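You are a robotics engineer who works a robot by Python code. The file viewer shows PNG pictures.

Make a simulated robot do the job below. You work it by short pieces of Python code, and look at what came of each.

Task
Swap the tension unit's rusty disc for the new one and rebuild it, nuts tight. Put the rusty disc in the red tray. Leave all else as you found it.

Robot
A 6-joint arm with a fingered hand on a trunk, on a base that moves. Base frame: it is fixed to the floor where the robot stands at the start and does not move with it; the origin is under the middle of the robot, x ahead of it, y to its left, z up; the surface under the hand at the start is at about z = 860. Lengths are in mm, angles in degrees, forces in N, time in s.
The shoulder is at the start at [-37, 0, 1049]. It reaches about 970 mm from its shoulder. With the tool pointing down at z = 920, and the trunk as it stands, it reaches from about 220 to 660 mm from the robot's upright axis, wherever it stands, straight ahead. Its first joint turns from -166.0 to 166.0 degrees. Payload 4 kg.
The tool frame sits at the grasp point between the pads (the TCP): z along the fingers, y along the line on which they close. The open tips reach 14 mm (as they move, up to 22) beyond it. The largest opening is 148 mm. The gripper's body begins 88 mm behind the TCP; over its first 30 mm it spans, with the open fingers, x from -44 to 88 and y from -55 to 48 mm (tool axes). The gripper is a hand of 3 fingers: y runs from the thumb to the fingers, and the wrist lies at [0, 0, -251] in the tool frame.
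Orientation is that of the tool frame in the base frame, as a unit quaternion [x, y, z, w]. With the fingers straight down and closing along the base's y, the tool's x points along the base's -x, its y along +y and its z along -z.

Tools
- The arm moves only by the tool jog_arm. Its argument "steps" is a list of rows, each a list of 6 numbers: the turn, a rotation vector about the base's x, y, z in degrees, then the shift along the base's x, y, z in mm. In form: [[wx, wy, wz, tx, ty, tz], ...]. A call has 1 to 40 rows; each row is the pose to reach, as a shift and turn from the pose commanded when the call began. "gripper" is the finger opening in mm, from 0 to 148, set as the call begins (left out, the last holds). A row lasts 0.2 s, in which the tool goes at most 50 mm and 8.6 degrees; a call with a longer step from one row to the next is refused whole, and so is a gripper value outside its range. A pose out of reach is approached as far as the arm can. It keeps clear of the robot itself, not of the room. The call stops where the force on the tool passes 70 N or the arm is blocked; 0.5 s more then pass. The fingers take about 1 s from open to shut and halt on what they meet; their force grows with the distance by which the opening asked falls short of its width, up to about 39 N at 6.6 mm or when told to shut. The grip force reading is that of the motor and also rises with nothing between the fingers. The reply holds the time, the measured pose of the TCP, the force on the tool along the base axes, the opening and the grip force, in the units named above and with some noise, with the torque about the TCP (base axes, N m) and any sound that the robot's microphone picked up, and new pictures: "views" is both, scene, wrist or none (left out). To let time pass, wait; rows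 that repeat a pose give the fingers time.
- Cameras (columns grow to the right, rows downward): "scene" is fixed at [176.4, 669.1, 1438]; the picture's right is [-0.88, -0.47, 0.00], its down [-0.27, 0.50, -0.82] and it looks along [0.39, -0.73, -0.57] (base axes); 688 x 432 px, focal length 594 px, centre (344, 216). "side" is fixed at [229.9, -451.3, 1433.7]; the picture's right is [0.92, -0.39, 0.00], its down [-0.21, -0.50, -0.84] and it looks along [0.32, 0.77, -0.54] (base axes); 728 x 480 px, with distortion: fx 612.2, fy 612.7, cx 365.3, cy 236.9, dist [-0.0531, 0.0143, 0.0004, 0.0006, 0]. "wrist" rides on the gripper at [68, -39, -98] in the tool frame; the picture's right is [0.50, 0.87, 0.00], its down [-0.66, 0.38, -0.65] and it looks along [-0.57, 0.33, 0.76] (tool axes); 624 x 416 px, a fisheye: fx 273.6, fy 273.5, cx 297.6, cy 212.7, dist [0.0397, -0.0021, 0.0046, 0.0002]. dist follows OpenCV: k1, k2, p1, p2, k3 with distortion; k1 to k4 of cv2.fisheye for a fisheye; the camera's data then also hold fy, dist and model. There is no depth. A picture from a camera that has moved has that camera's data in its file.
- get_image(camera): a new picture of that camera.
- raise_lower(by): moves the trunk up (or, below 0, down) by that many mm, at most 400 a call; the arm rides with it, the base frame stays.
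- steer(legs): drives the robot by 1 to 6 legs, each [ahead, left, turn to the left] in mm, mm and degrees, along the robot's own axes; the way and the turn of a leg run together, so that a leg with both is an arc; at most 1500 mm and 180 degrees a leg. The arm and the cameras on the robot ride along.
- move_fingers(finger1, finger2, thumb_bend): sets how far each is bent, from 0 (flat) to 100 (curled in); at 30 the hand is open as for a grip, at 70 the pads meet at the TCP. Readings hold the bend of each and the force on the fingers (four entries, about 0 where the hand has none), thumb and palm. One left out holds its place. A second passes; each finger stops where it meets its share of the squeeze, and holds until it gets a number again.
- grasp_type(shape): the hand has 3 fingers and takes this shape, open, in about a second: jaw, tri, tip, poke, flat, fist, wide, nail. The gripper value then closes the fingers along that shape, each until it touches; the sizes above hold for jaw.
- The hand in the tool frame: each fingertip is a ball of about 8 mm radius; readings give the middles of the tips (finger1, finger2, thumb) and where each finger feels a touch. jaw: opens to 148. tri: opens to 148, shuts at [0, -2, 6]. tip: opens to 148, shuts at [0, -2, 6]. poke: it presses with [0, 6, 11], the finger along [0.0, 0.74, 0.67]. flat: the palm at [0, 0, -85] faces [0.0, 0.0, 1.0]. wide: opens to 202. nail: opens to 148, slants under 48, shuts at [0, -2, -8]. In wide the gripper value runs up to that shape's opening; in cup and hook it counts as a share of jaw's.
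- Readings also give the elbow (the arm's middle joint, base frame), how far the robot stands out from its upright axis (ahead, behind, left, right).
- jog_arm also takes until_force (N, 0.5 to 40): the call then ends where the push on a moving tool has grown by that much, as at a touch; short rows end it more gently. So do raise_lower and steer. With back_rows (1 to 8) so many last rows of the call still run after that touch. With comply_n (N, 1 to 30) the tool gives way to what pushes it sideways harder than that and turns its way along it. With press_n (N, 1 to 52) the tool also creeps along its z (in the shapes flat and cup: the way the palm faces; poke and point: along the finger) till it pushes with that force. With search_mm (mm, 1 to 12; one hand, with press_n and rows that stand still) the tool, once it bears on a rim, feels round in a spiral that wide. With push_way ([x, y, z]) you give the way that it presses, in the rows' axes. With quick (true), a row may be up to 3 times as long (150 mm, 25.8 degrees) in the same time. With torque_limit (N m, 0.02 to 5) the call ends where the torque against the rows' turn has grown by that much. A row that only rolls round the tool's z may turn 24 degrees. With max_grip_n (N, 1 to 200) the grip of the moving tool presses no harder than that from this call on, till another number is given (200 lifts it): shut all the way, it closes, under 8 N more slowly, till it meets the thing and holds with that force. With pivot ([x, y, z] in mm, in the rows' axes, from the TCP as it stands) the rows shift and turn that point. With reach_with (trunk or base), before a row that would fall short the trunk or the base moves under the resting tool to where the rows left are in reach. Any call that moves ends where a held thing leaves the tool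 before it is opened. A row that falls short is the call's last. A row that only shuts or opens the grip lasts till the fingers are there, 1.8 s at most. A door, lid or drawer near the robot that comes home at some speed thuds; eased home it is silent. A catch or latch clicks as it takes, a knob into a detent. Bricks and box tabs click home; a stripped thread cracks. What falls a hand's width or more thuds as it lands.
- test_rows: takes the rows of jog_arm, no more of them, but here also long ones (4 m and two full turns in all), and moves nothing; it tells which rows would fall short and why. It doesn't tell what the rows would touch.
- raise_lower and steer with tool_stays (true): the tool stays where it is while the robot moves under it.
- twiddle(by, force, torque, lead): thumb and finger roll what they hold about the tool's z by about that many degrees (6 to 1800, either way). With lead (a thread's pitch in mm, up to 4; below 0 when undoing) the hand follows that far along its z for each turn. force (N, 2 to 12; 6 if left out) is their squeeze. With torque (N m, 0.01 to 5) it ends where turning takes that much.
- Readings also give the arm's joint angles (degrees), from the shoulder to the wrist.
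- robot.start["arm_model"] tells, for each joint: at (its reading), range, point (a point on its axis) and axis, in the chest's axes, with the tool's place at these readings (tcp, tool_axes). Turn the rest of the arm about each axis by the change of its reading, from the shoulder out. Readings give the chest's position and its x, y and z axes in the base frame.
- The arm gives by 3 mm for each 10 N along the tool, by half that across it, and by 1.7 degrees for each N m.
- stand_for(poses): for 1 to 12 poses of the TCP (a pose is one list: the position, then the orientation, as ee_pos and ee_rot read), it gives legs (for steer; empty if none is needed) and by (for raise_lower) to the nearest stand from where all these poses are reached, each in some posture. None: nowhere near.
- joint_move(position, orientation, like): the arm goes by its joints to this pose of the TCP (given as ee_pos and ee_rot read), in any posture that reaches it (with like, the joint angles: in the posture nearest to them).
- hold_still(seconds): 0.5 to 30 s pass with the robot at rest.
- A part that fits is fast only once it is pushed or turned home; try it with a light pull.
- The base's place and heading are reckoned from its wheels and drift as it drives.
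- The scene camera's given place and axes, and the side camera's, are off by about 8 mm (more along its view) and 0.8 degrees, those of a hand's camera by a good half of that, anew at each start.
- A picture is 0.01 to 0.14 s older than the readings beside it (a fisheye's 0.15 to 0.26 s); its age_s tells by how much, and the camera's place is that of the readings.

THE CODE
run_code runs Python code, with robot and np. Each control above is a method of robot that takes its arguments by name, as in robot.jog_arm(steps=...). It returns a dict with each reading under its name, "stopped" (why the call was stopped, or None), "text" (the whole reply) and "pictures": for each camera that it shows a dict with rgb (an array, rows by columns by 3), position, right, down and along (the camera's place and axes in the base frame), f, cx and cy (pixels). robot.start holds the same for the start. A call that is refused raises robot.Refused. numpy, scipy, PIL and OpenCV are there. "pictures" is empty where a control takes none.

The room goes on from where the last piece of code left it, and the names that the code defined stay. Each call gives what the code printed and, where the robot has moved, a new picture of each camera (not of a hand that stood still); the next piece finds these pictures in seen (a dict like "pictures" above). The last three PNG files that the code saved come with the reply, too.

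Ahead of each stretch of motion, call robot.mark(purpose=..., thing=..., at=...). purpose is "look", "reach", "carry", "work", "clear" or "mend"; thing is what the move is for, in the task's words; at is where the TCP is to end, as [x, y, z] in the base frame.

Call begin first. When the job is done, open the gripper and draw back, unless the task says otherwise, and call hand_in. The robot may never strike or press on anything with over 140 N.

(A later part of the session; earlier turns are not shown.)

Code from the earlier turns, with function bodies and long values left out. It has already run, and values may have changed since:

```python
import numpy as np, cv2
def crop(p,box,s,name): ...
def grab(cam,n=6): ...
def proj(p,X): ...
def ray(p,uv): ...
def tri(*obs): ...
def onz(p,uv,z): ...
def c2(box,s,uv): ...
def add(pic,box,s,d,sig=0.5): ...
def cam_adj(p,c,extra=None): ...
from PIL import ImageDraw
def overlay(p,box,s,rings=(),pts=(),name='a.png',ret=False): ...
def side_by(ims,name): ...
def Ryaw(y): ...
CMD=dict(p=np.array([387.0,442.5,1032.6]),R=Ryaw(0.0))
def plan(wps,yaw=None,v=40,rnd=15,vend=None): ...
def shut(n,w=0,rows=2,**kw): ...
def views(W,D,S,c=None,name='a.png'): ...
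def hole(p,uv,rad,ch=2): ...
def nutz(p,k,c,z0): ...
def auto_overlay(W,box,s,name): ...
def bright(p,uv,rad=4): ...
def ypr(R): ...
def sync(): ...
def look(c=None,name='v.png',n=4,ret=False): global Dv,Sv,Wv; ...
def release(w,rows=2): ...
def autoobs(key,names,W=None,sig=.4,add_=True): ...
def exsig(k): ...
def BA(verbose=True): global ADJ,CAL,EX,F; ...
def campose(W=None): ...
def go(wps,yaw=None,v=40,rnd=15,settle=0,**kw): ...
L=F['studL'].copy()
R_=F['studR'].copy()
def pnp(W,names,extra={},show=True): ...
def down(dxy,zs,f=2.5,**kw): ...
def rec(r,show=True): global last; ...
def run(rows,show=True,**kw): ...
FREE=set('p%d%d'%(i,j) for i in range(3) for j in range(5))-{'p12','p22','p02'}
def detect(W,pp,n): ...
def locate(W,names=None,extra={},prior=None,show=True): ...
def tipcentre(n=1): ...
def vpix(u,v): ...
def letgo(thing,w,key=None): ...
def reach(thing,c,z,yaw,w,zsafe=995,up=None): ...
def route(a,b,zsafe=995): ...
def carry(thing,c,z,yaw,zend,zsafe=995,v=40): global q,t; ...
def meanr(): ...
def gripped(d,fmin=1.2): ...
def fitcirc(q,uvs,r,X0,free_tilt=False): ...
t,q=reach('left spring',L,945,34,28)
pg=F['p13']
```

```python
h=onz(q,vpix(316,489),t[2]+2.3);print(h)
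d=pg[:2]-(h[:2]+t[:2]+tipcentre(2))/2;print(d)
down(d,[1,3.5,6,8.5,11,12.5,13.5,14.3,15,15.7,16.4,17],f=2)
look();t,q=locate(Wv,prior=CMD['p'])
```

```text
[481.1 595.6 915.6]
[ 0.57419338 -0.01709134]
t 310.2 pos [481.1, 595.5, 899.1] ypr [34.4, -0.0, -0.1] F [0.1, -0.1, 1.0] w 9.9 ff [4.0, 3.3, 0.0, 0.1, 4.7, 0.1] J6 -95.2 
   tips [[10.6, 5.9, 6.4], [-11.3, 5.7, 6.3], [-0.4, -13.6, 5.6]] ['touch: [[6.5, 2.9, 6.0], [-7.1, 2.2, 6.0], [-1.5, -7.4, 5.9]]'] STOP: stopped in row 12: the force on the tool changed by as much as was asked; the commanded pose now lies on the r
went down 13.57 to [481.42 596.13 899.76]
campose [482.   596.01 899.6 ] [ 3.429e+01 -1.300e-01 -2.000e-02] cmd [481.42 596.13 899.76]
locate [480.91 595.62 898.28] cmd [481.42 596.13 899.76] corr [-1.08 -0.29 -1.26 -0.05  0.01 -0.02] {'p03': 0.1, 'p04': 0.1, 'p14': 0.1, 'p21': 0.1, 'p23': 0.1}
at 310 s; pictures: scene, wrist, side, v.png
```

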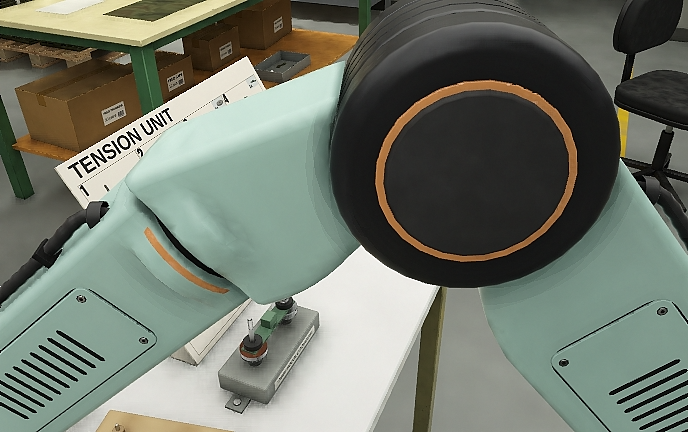

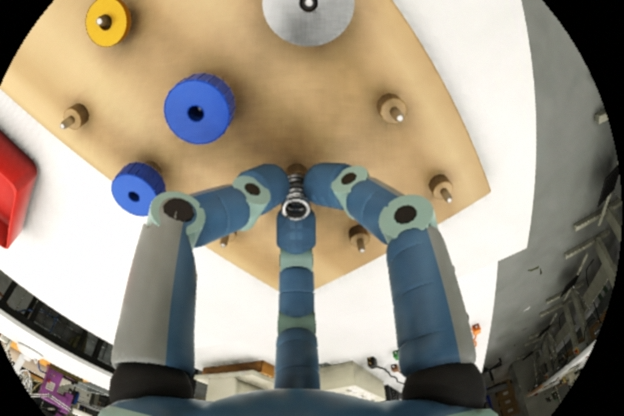

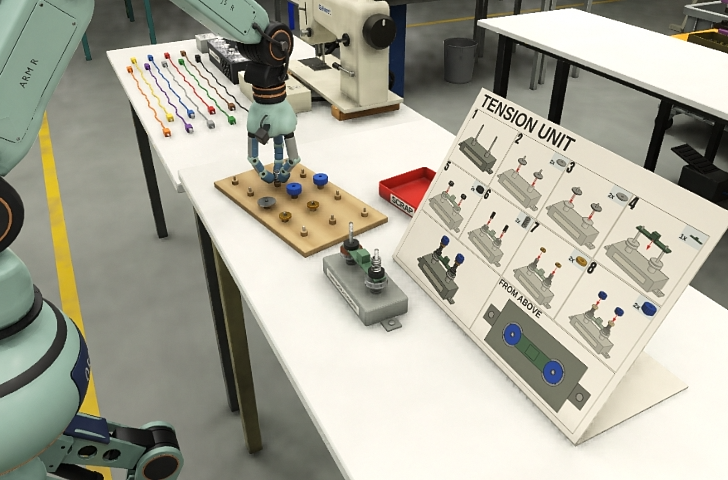

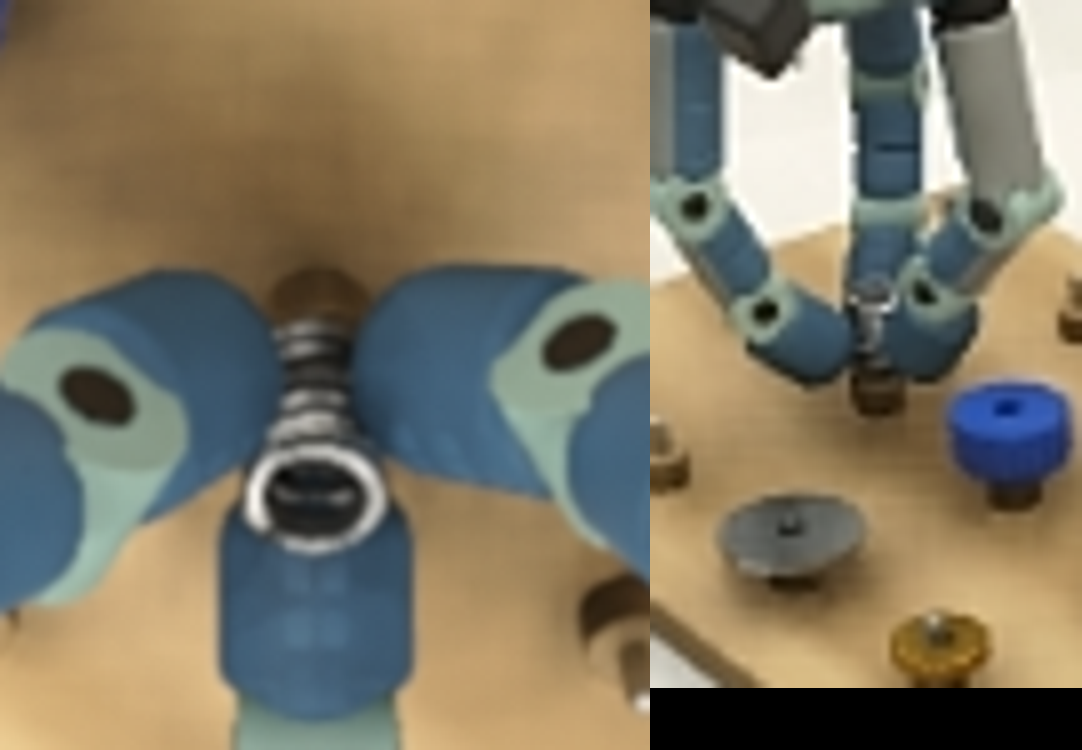

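```python
CMD['p']=t.copy();FREE.discard('p13')
letgo('left spring',28,'springL')
t,q=reach('right spring',R_,944.5,34,28)
e=t-[R_[0],R_[1],944.5];print(e)
if np.linalg.norm(e)<2:
    shut(5)
    if gripped(14):
        pg=F['p23'];carry('right spring',pg[:2]-tipcentre(),912,34,898.5,zsafe=1002)
        print(t[:2]+tipcentre(2),pg)
```

```text
t 311.6 pos [481.2, 595.6, 898.8] ypr [34.4, -0.1, -0.1] F [-0.5, 0.7, 0.1] w 28.2 ff [0.1, 0.0, 0.1, 0.1, 0.1, 0.1] J6 -95.2 
   tips [[19.3, 11.4, 6.0], [-19.9, 11.0, 6.2], [-0.2, -21.9, 5.3]] ['mean force: [0.04, -0.09, 0.39]'] 
locate [481.01 595.63 897.95] cmd [480.91 595.62 898.28] corr [-1.1  -0.42 -1.31 -0.02  0.04 -0.04] {'p03': 0.1, 'p14': 0.1, 'p21': 0.1, 'p23': 0.1}
t 315.8 pos [517.3, 197.1, 945.7] ypr [34.4, -0.0, -0.1] F [0.3, 0.8, -0.1] w 28.0 ff [0.0, 0.0, 0.1, 0.0, 0.0, 0.0] J6 -147.8 
   tips [[19.3, 11.4, 6.0], [-19.9, 11.0, 6.2], [-0.2, -21.9, 5.3]] ['mean force: [-0.14, 0.11, -0.05]'] 
campose [515.32 197.09 944.52] [34.23 -0.1  -0.07] cmd [516.04 196.37 944.5 ]
locate [516.6  197.24 944.78] cmd [516.04 196.37 944.5 ] corr [ 1.24  0.12  0.21  0.02 -0.03 -0.  ] {'scrR': 0.1}
[0.5691511  0.87094598 0.27622361]
t 317.3 pos [517.1, 197.2, 945.9] ypr [34.4, -0.0, -0.1] F [-0.9, -0.1, -0.1] w 8.9 ff [4.1, 2.8, 0.1, 0.0, 3.3, 0.0] J6 -147.8 
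   tips [[10.9, 6.9, 6.4], [-10.0, 5.6, 6.1], [-0.3, -13.0, 5.9]] ['mean force: [-0.32, -0.06, 0.31]', 'touch: [[6.9, 2.0, 7.4], [-6.1, 2.5, 5.7], [0.2, -7.3, 6.2]]'] 
grip dia ~ 13.6 OK
t 321.4 pos [541.4, 614.2, 912.6] ypr [34.4, -0.0, -0.1] F [0.2, 0.6, 0.2] w 11.0 ff [3.5, 2.7, 0.0, 0.0, 4.2, 0.0] J6 -97.1 
   tips [[10.7, 6.2, 6.1], [-10.4, 5.6, 6.9], [-0.2, -13.2, 4.4]] ['mean force: [-0.42, 0.27, -0.06]', 'touch: [[7.0, 1.8, 5.6], [-6.0, 2.7, 6.1], [-0.2, -6.9, 5.0]]'] 
campose [539.25 614.32 912.86] [34.2  -0.1  -0.04] cmd [539.6  613.68 912.  ]
locate [538.97 613.4  912.47] cmd [539.6  613.68 912.  ] corr [-0.23 -0.89 -0.35 -0.03  0.    0.04] {'p03': 0.1, 'p04': 0.0, 'p14': 0.2, 'p21': 0.1, 'p24': 0.2}
[538.82624182 612.52435443] [539.19293394 612.73187569 886.97802946]
at 321 s; pictures: scene, wrist, side, v0.png, v.png
```

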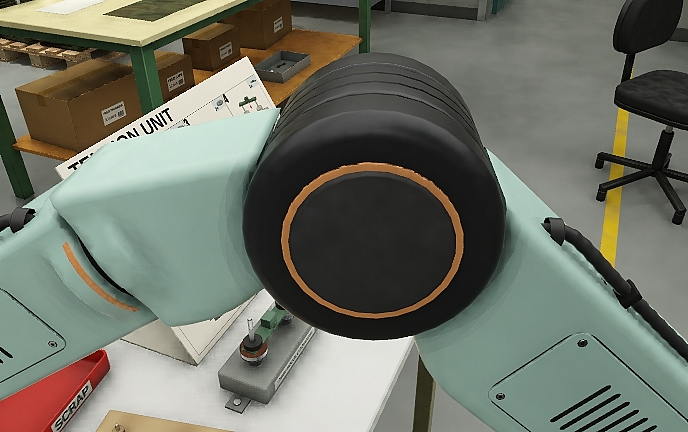

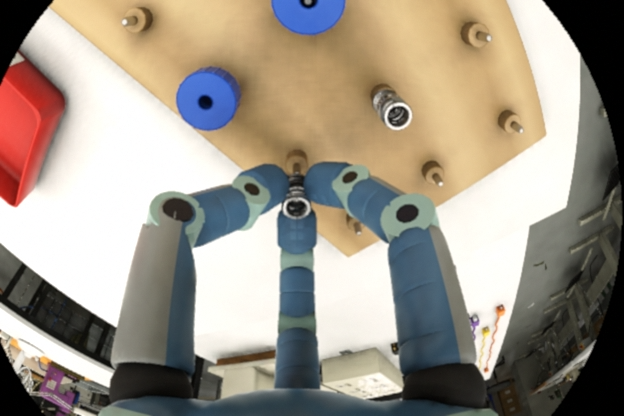

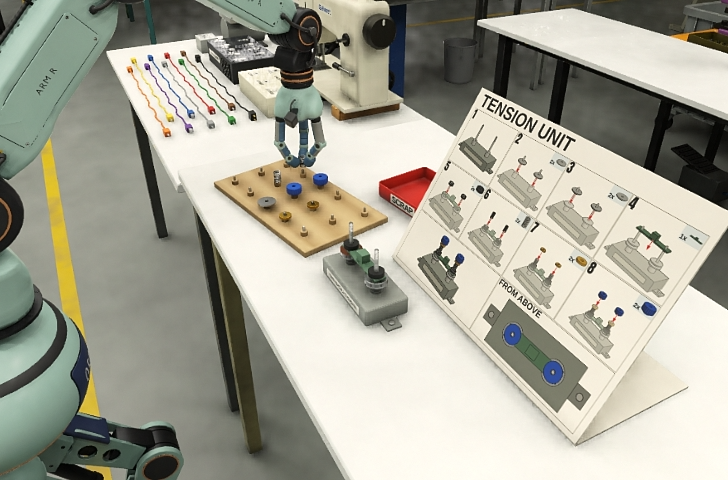

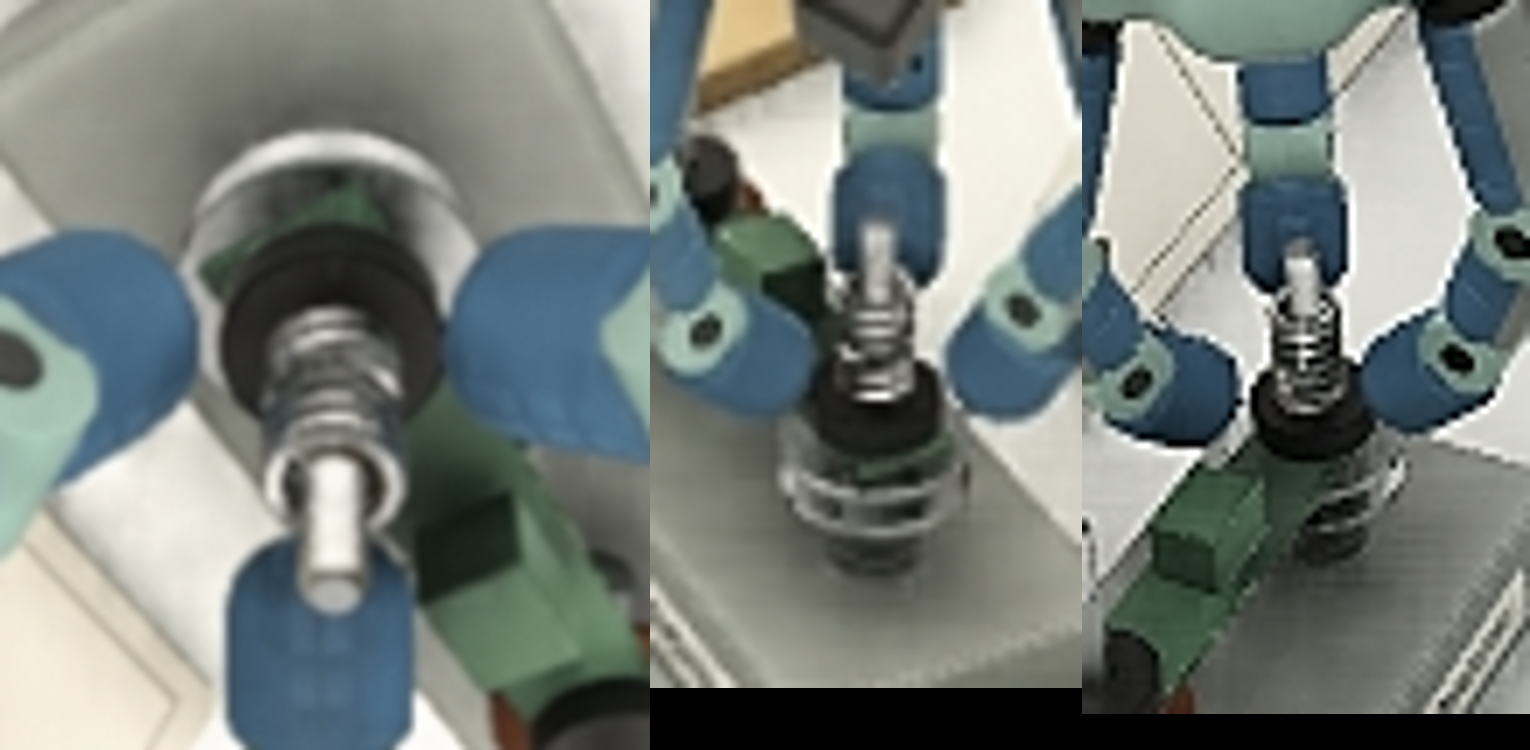

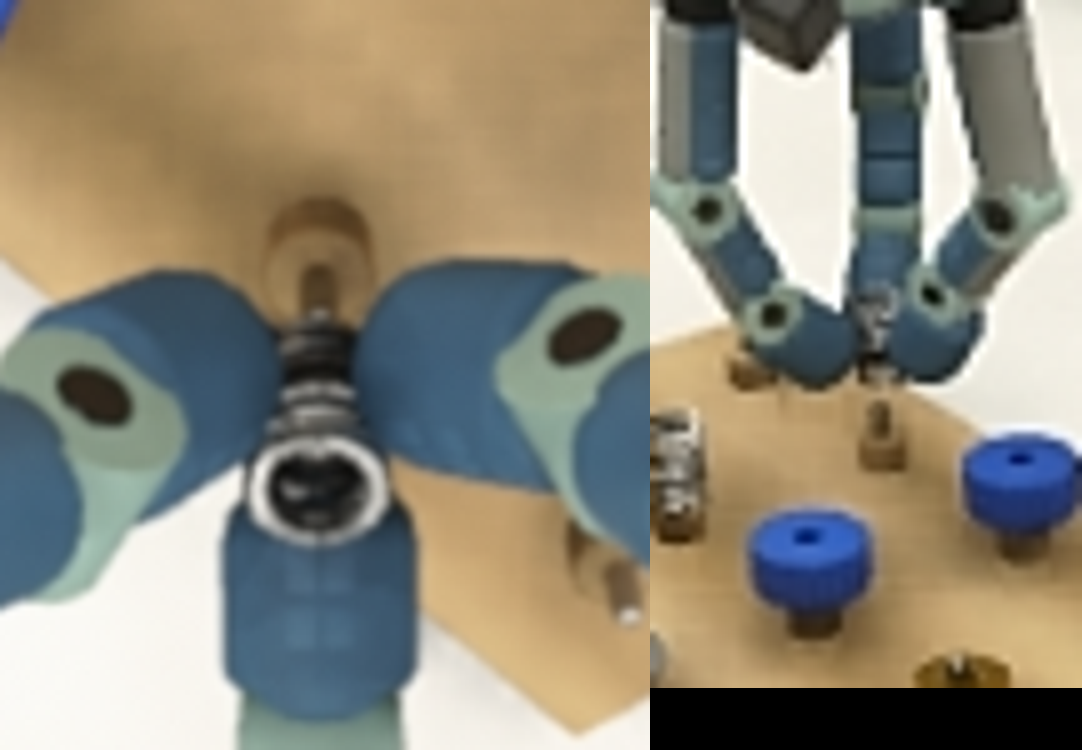

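```python
h=onz(q,vpix(319,491),t[2]+2.0);print(h)
d=pg[:2]-(h[:2]+t[:2]+tipcentre(2))/2;print(d)
down(d,[1,3.5,6,8.5,10.5,12,13,13.7,14.4,15,15.7,16.4],f=2)
look();t,q=locate(Wv,prior=CMD['p']);CMD['p']=t.copy()
M=(L+R_)/2;ax=(L-R_)/np.linalg.norm(L-R_);ax[2]=0;nx=np.array([ax[1],-ax[0],0]);print(np.degrees(np.arctan2(ax[1],ax[0])))
def box_overlay(p,box,s,rects,name,M=M,ax=ax,nx=nx):
    im=overlay(p,box,s,ret=True);d=ImageDraw.Draw(im)
    for a,b,z,col in rects:
        C=[M[:2]+i*a*ax[:2]+j*b*nx[:2] for i,j in((1,1),(1,-1),(-1,-1),(-1,1),(1,1))]
        P=np.concatenate([np.linspace(C[k],C[k+1],12) for k in range(4)])
        uv=(proj(p,np.c_[P,z+0*P[:,0]])-np.array(box[:2])+.5)*s-.5;d.line([tuple(x) for x in uv],fill=col)
    im.save(name)
rects=[(52,8,918,'yellow'),(9,6,930,'red'),(9,6,918,'magenta')]
box_overlay(ADJ['W9'],(265,55,445,175),8,rects,'a.png');box_overlay(ADJ['W5'],(230,50,330,170),9,rects,'b.png')
```

```text
[539.2 613.4 914.5]
[ 0.17981302 -0.23030153]
t 324.1 pos [539.7, 613.0, 897.9] ypr [34.4, -0.0, -0.1] F [0.4, -0.7, 1.2] w 11.0 ff [3.9, 3.2, 0.1, 0.1, 4.8, 0.0] J6 -97.1 
   tips [[10.0, 5.8, 5.3], [-11.6, 5.0, 6.1], [-0.2, -13.2, 4.4]] ['touch: [[6.2, 2.4, 5.8], [-7.3, 1.3, 5.5], [-0.1, -7.9, 4.6]]'] STOP: stopped in row 11: the force on the tool changed by as much as was asked; the commanded pose now lies on the r
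went down 14.19 to [539.15 613.17 898.28]
campose [539.61 614.05 898.67] [ 3.423e+01 -1.000e-01 -3.000e-02] cmd [539.15 613.17 898.28]
locate [538.87 612.52 897.98] cmd [539.15 613.17 898.28] corr [-0.73 -1.43 -0.61 -0.06 -0.01  0.02] {'p03': 0.1, 'p04': 0.1, 'p14': 0.1, 'p21': 0.1, 'p24': 0.2}
94.47304137476371
at 324 s; pictures: scene, wrist, side, v.png, a.png, b.png
```

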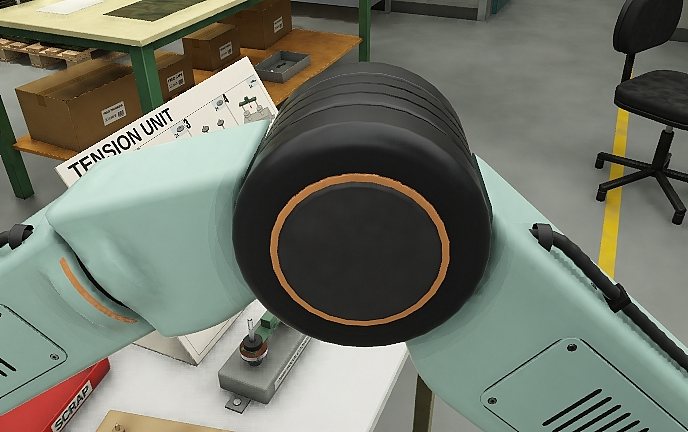

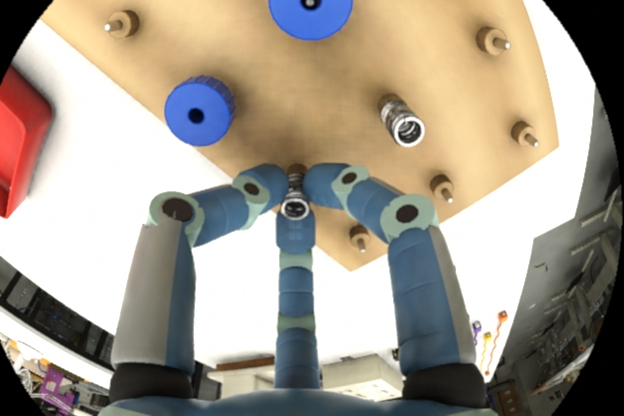

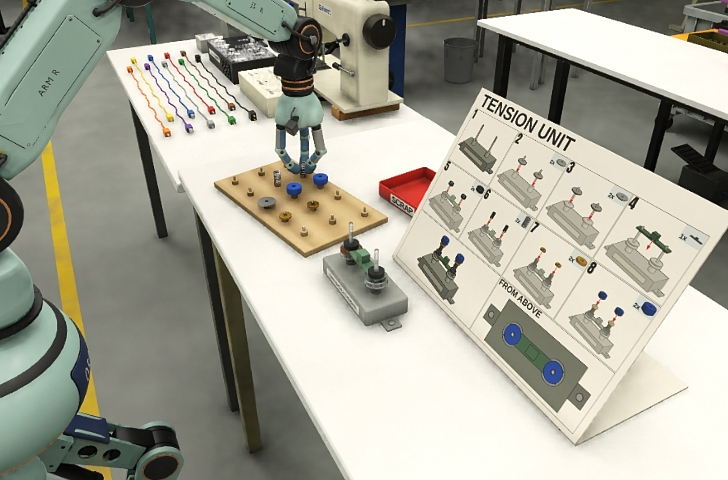

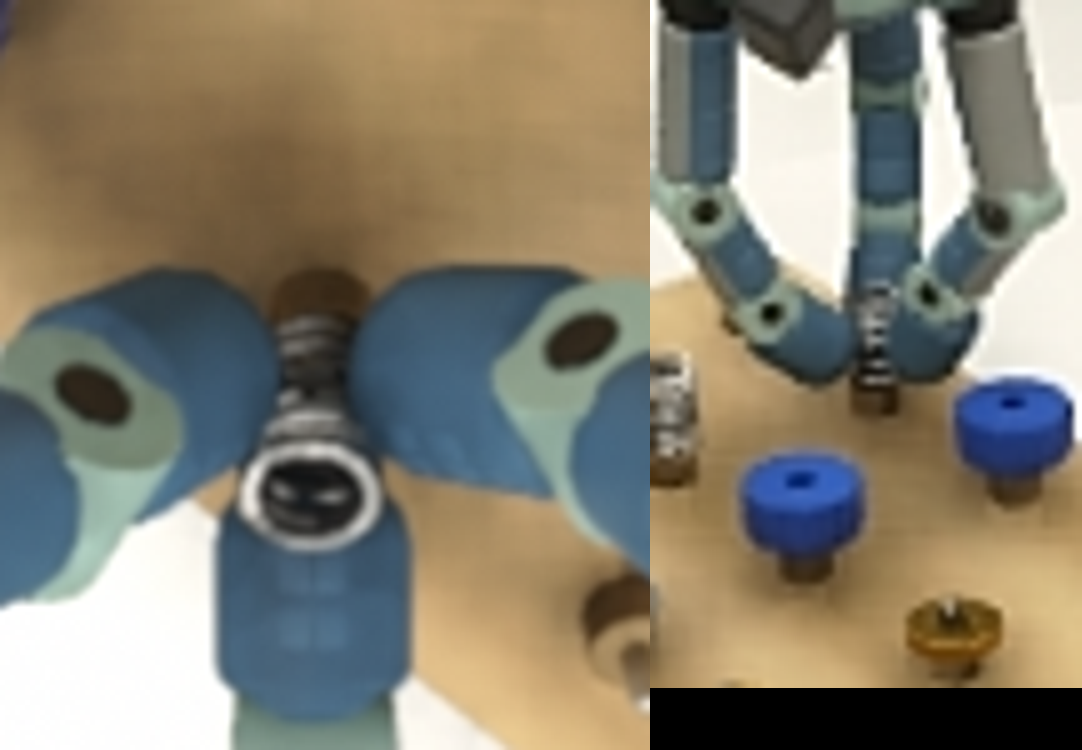

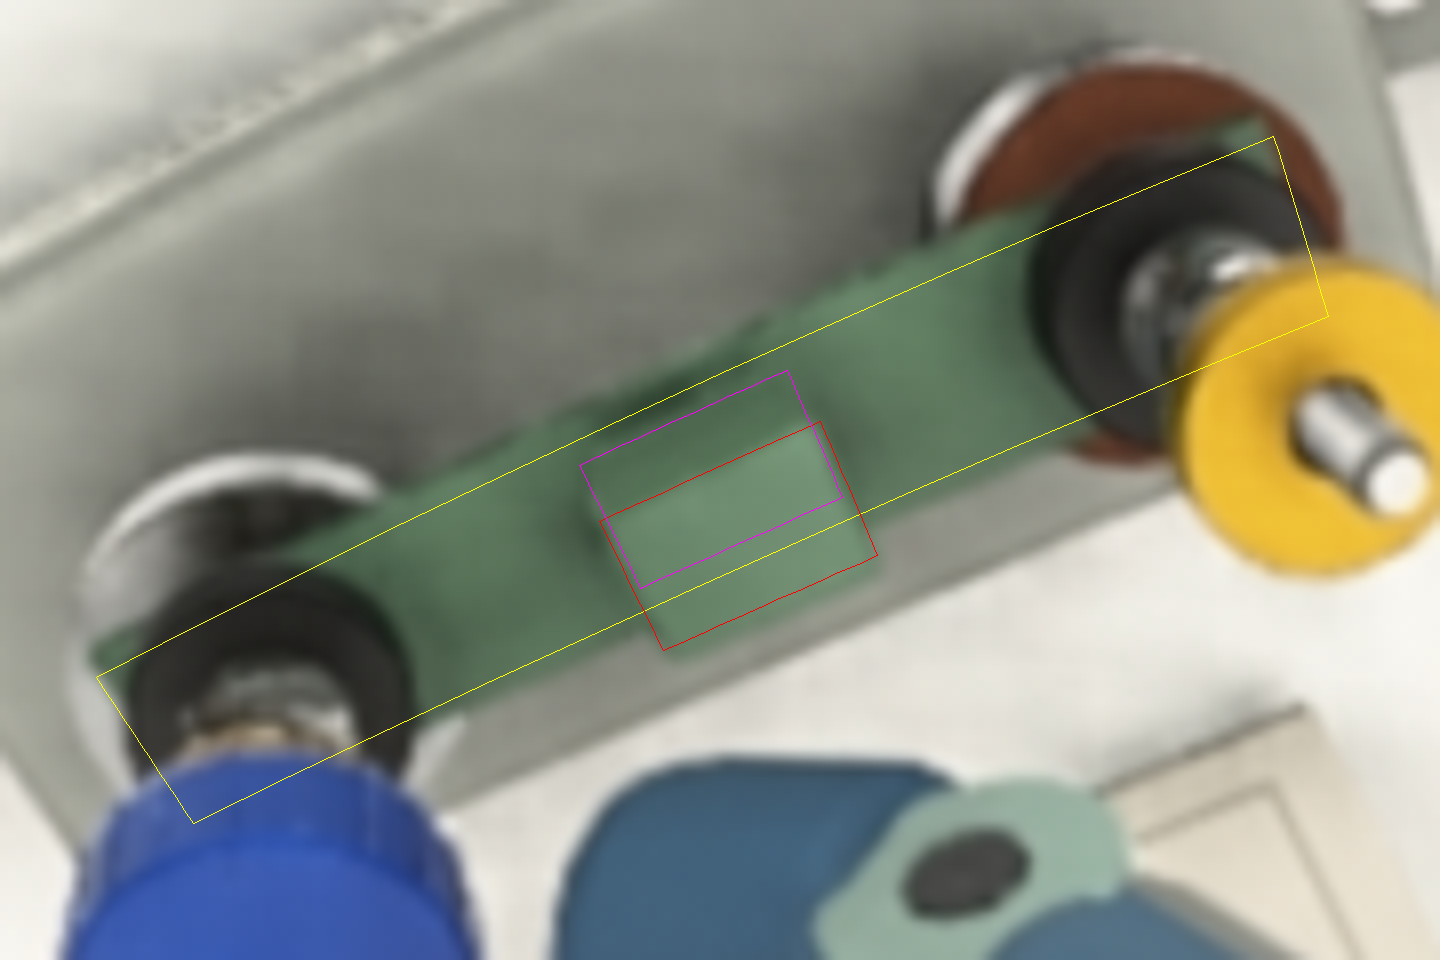

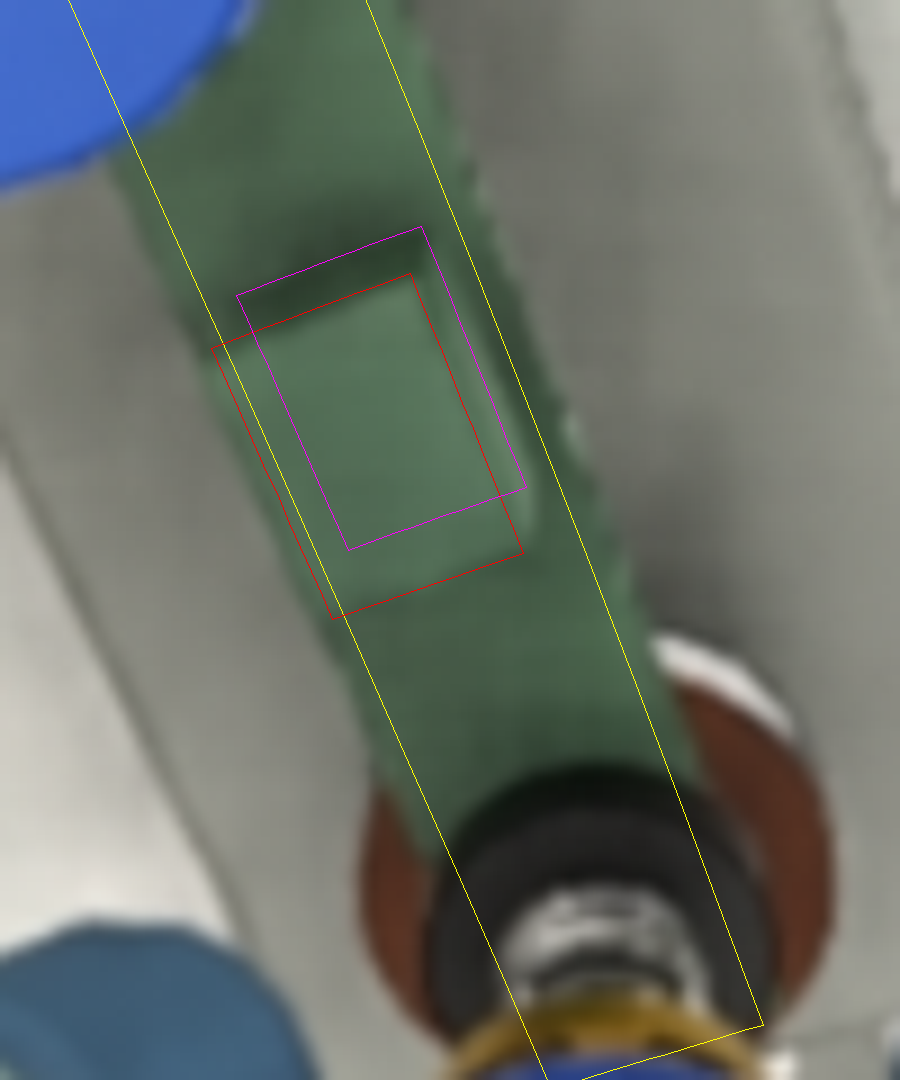

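```python
FREE.discard('p23')
letgo('right spring',28,'springR')
t,q=reach('right cup',R_,929.2,4.5,38)
e=t-[R_[0],R_[1],929.2];print(e)
overlay(q,(233,110,363,260),6,rings=[(R_,925,12,'magenta'),(R_,918,12,'magenta'),(R_,960.5,2.3,'red')],name='a.png')
```

```text
t 325.3 pos [539.8, 613.0, 897.7] ypr [34.4, -0.0, -0.1] F [-0.2, 0.0, -0.3] w 28.0 ff [0.1, 0.1, 0.1, 0.1, 0.0, 0.0] J6 -97.1 
   tips [[19.2, 11.0, 6.2], [-19.9, 10.0, 6.3], [-0.2, -22.0, 6.1]] ['mean force: [0.02, -0.17, 0.34]'] 
locate [538.94 612.54 897.76] cmd [538.87 612.52 897.98] corr [-0.8  -1.49 -0.7  -0.03 -0.02  0.02] {'p03': 0.1, 'p04': 0.2, 'p21': 0.0, 'p24': 0.1}
t 329.6 pos [517.2, 197.2, 930.1] ypr [4.7, 0.0, 0.1] F [-0.1, 0.4, 1.0] w 37.8 ff [0.0, 0.0, 0.0, 0.1, 0.0, 0.1] J6 -118.3 
   tips [[23.2, 13.6, 5.5], [-22.7, 13.3, 5.8], [-0.1, -26.3, 6.4]] ['mean force: [-0.14, -0.46, 0.24]'] 
campose [516.09 197.85 930.19] [ 4.69 -0.13 -0.01] cmd [516.04 196.37 929.2 ]
locate [516.5  197.18 929.03] cmd [516.04 196.37 929.2 ] corr [ 0.38 -0.61 -1.15 -0.02 -0.01 -0.03] {'p00': 0.1, 'scrR': 0.0}
[ 0.46345131  0.81016061 -0.1726058 ]
at 330 s; pictures: scene, wrist, side, v0.png, a.png
```

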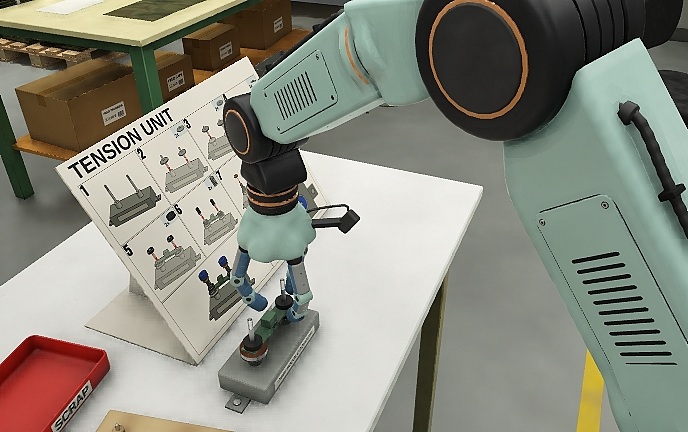

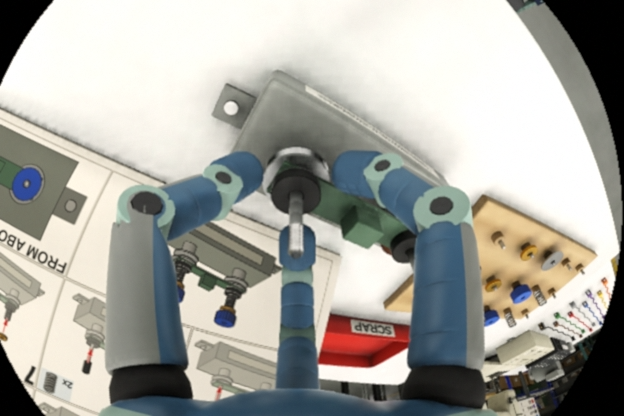

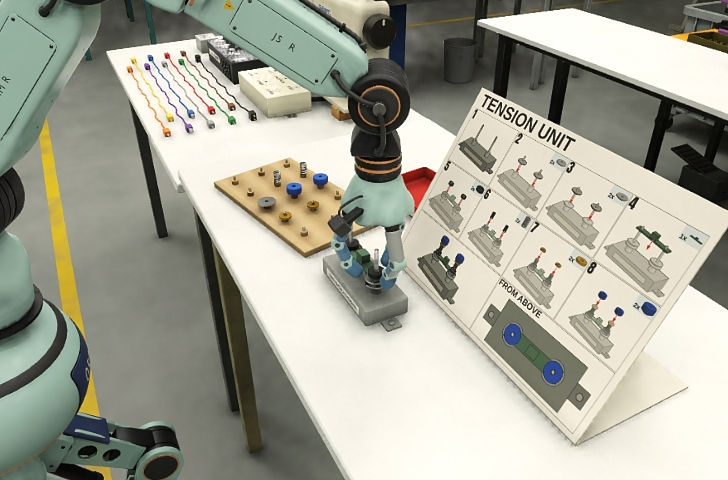

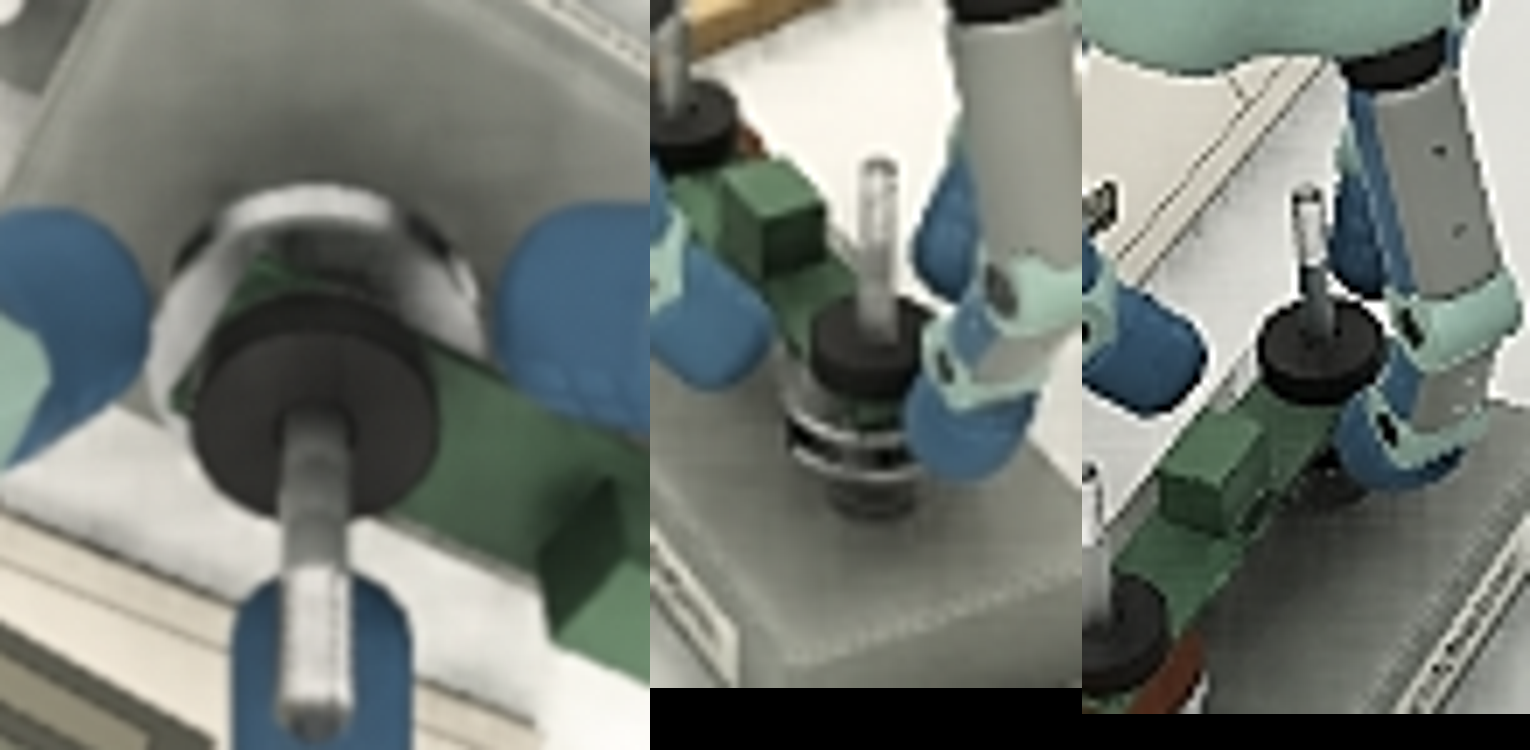

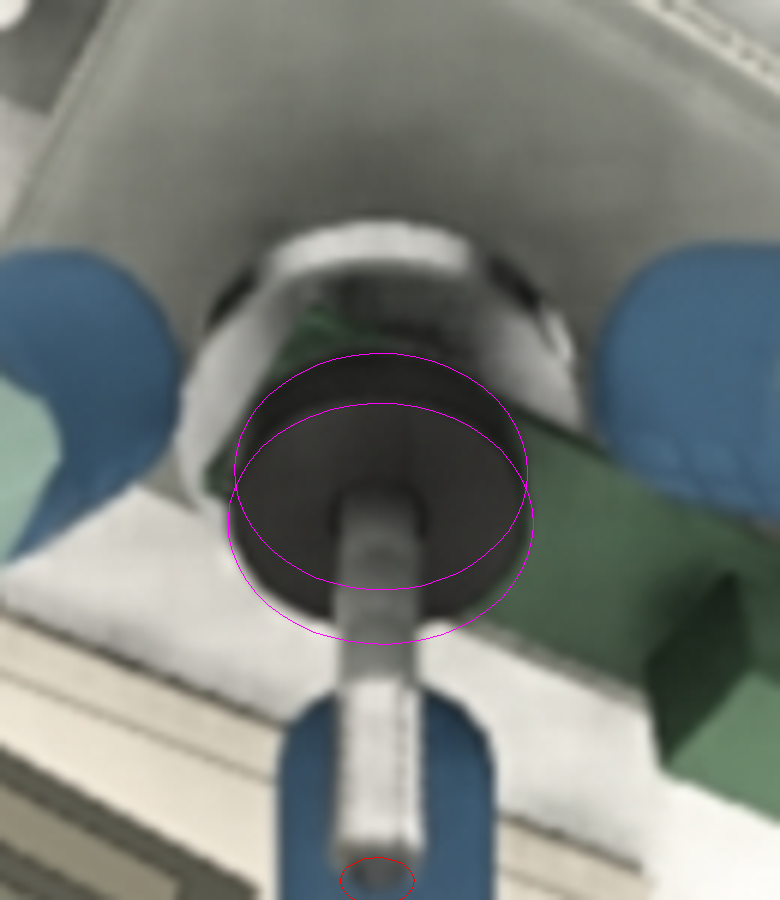

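```python
def shut(n,d=(0,0,0),w=0): 
    r=[0,0,0,*map(float,d)];return run([r,r],gripper=w,max_grip_n=n)
CMD['p']=t.copy()
shut(5,(-0.6,-0.9,-0.8));gripped(24);look()
```

```text
t 330.5 pos [516.6, 195.7, 929.9] ypr [4.7, 0.0, 0.1] F [-1.1, -0.8, 2.6] w 19.5 ff [3.1, 0.7, 0.0, 0.0, 2.4, 0.1] J6 -118.5 
   tips [[16.1, 9.8, 7.4], [-16.5, 9.7, 6.2], [0.2, -18.3, 6.2]] ['touch: [[13.2, 8.2, 11.0], [-9.9, 5.7, 6.2], [0.9, -13.4, 9.2]]'] 
grip dia ~ 26.1 GRIP NOT AS EXPECTED
campose [515.34 195.9  930.08] [ 4.72 -0.11 -0.  ] cmd [515.9  196.28 928.23]
at 330 s; pictures: scene, wrist, side, v.png
```

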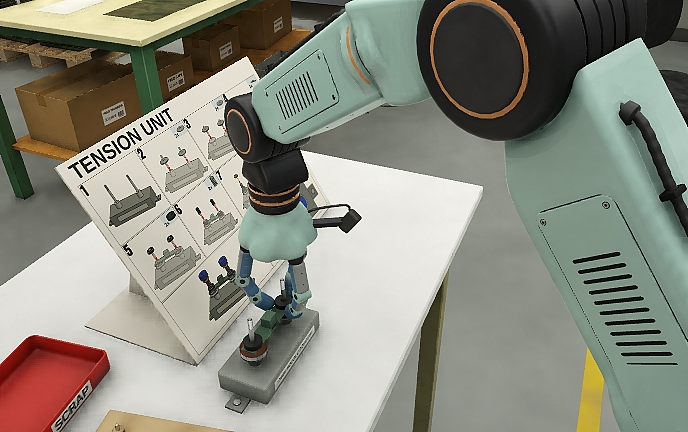

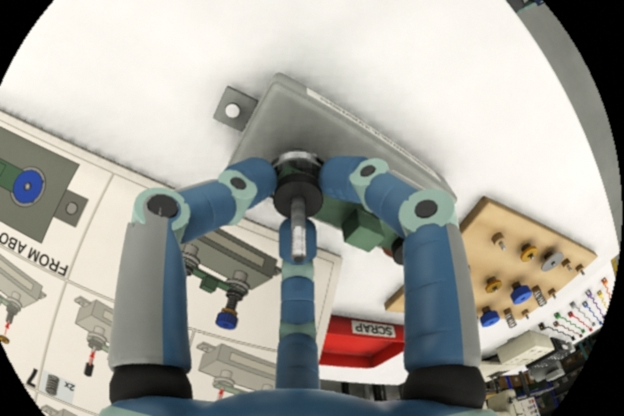

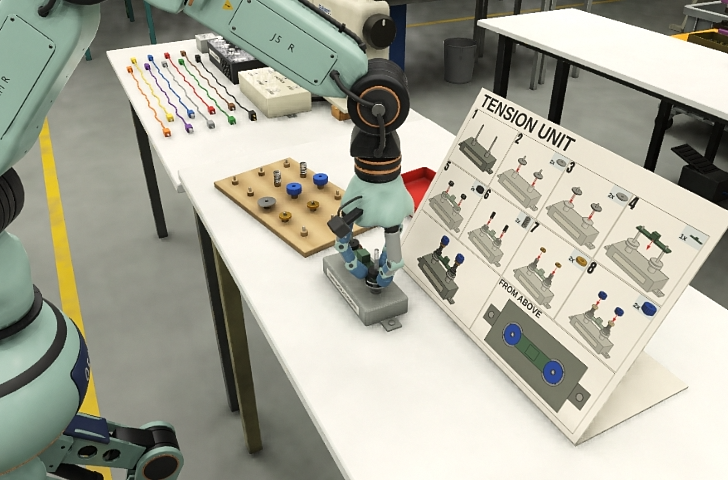

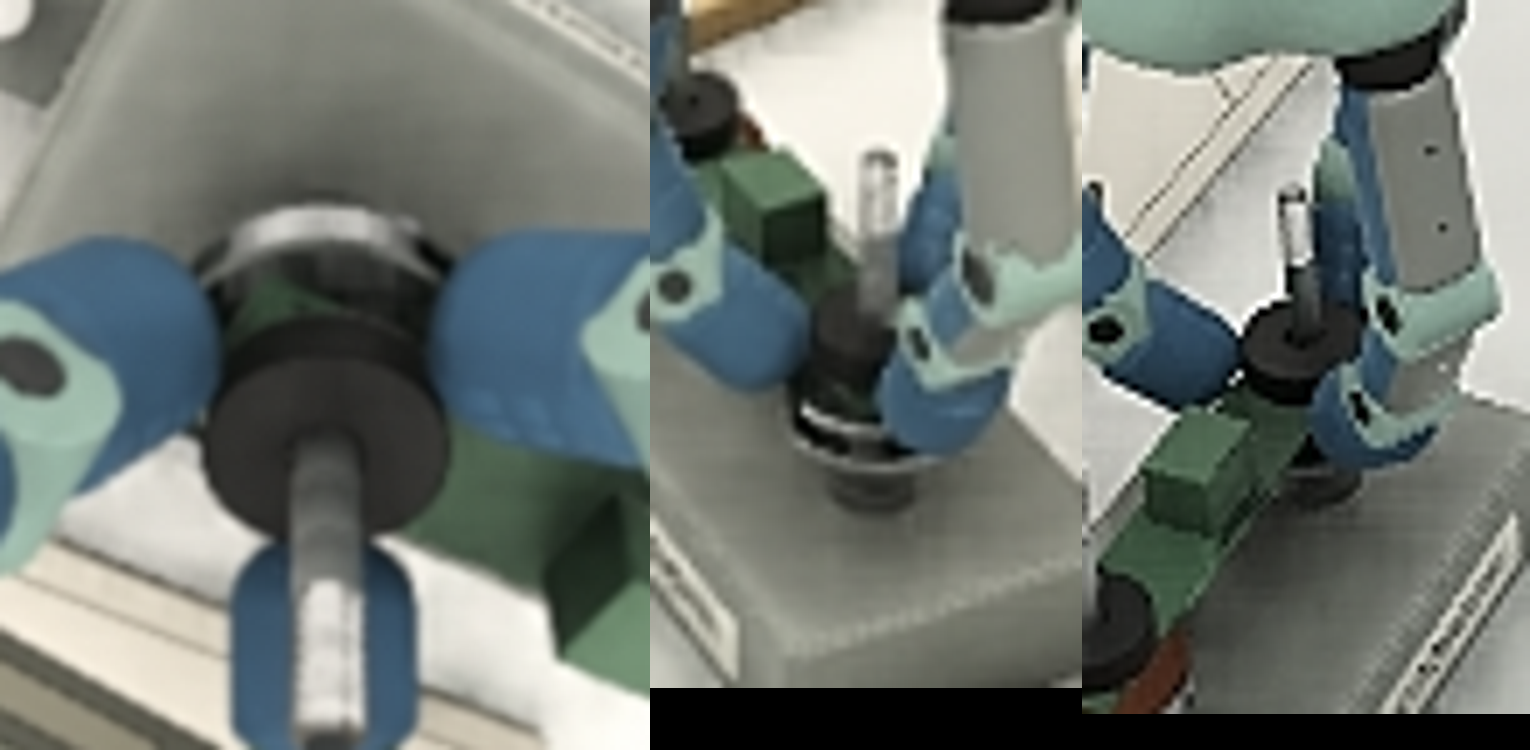

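```python
run([[0,0,0,0,0,1.2]]*4);gripped(24);look();t,q=locate(Wv,prior=CMD['p'])
overlay(q,(233,110,363,260),6,rings=[(R_,924.5,12,'magenta'),(R_,918.5,12,'magenta'),(R_,960.5,2.3,'red')],name='a.png')
```

```text
t 331.4 pos [516.6, 195.8, 930.2] ypr [4.7, 0.0, 0.1] F [-1.1, 1.4, -0.4] w 19.5 ff [4.4, 2.8, 0.0, 0.0, 3.8, 0.0] J6 -118.5 
   tips [[15.3, 9.5, 6.1], [-16.8, 8.5, 5.9], [0.2, -18.3, 6.2]] ['mean force: [-0.8, 0.12, -0.22]', 'touch: [[11.3, 6.6, 7.8], [-9.8, 6.3, 5.8], [-0.1, -11.8, 6.4]]'] 
grip dia ~ 25.4 OK
campose [515.33 196.03 930.39] [ 4.73 -0.11  0.01] cmd [515.9  196.28 929.43]
locate [515.19 195.85 929.72] cmd [515.9  196.28 929.43] corr [-0.12 -0.15 -0.65 -0.01  0.02 -0.  ] {'scrR': 0.0}
at 331 s; pictures: scene, wrist, side, v.png, a.png
```

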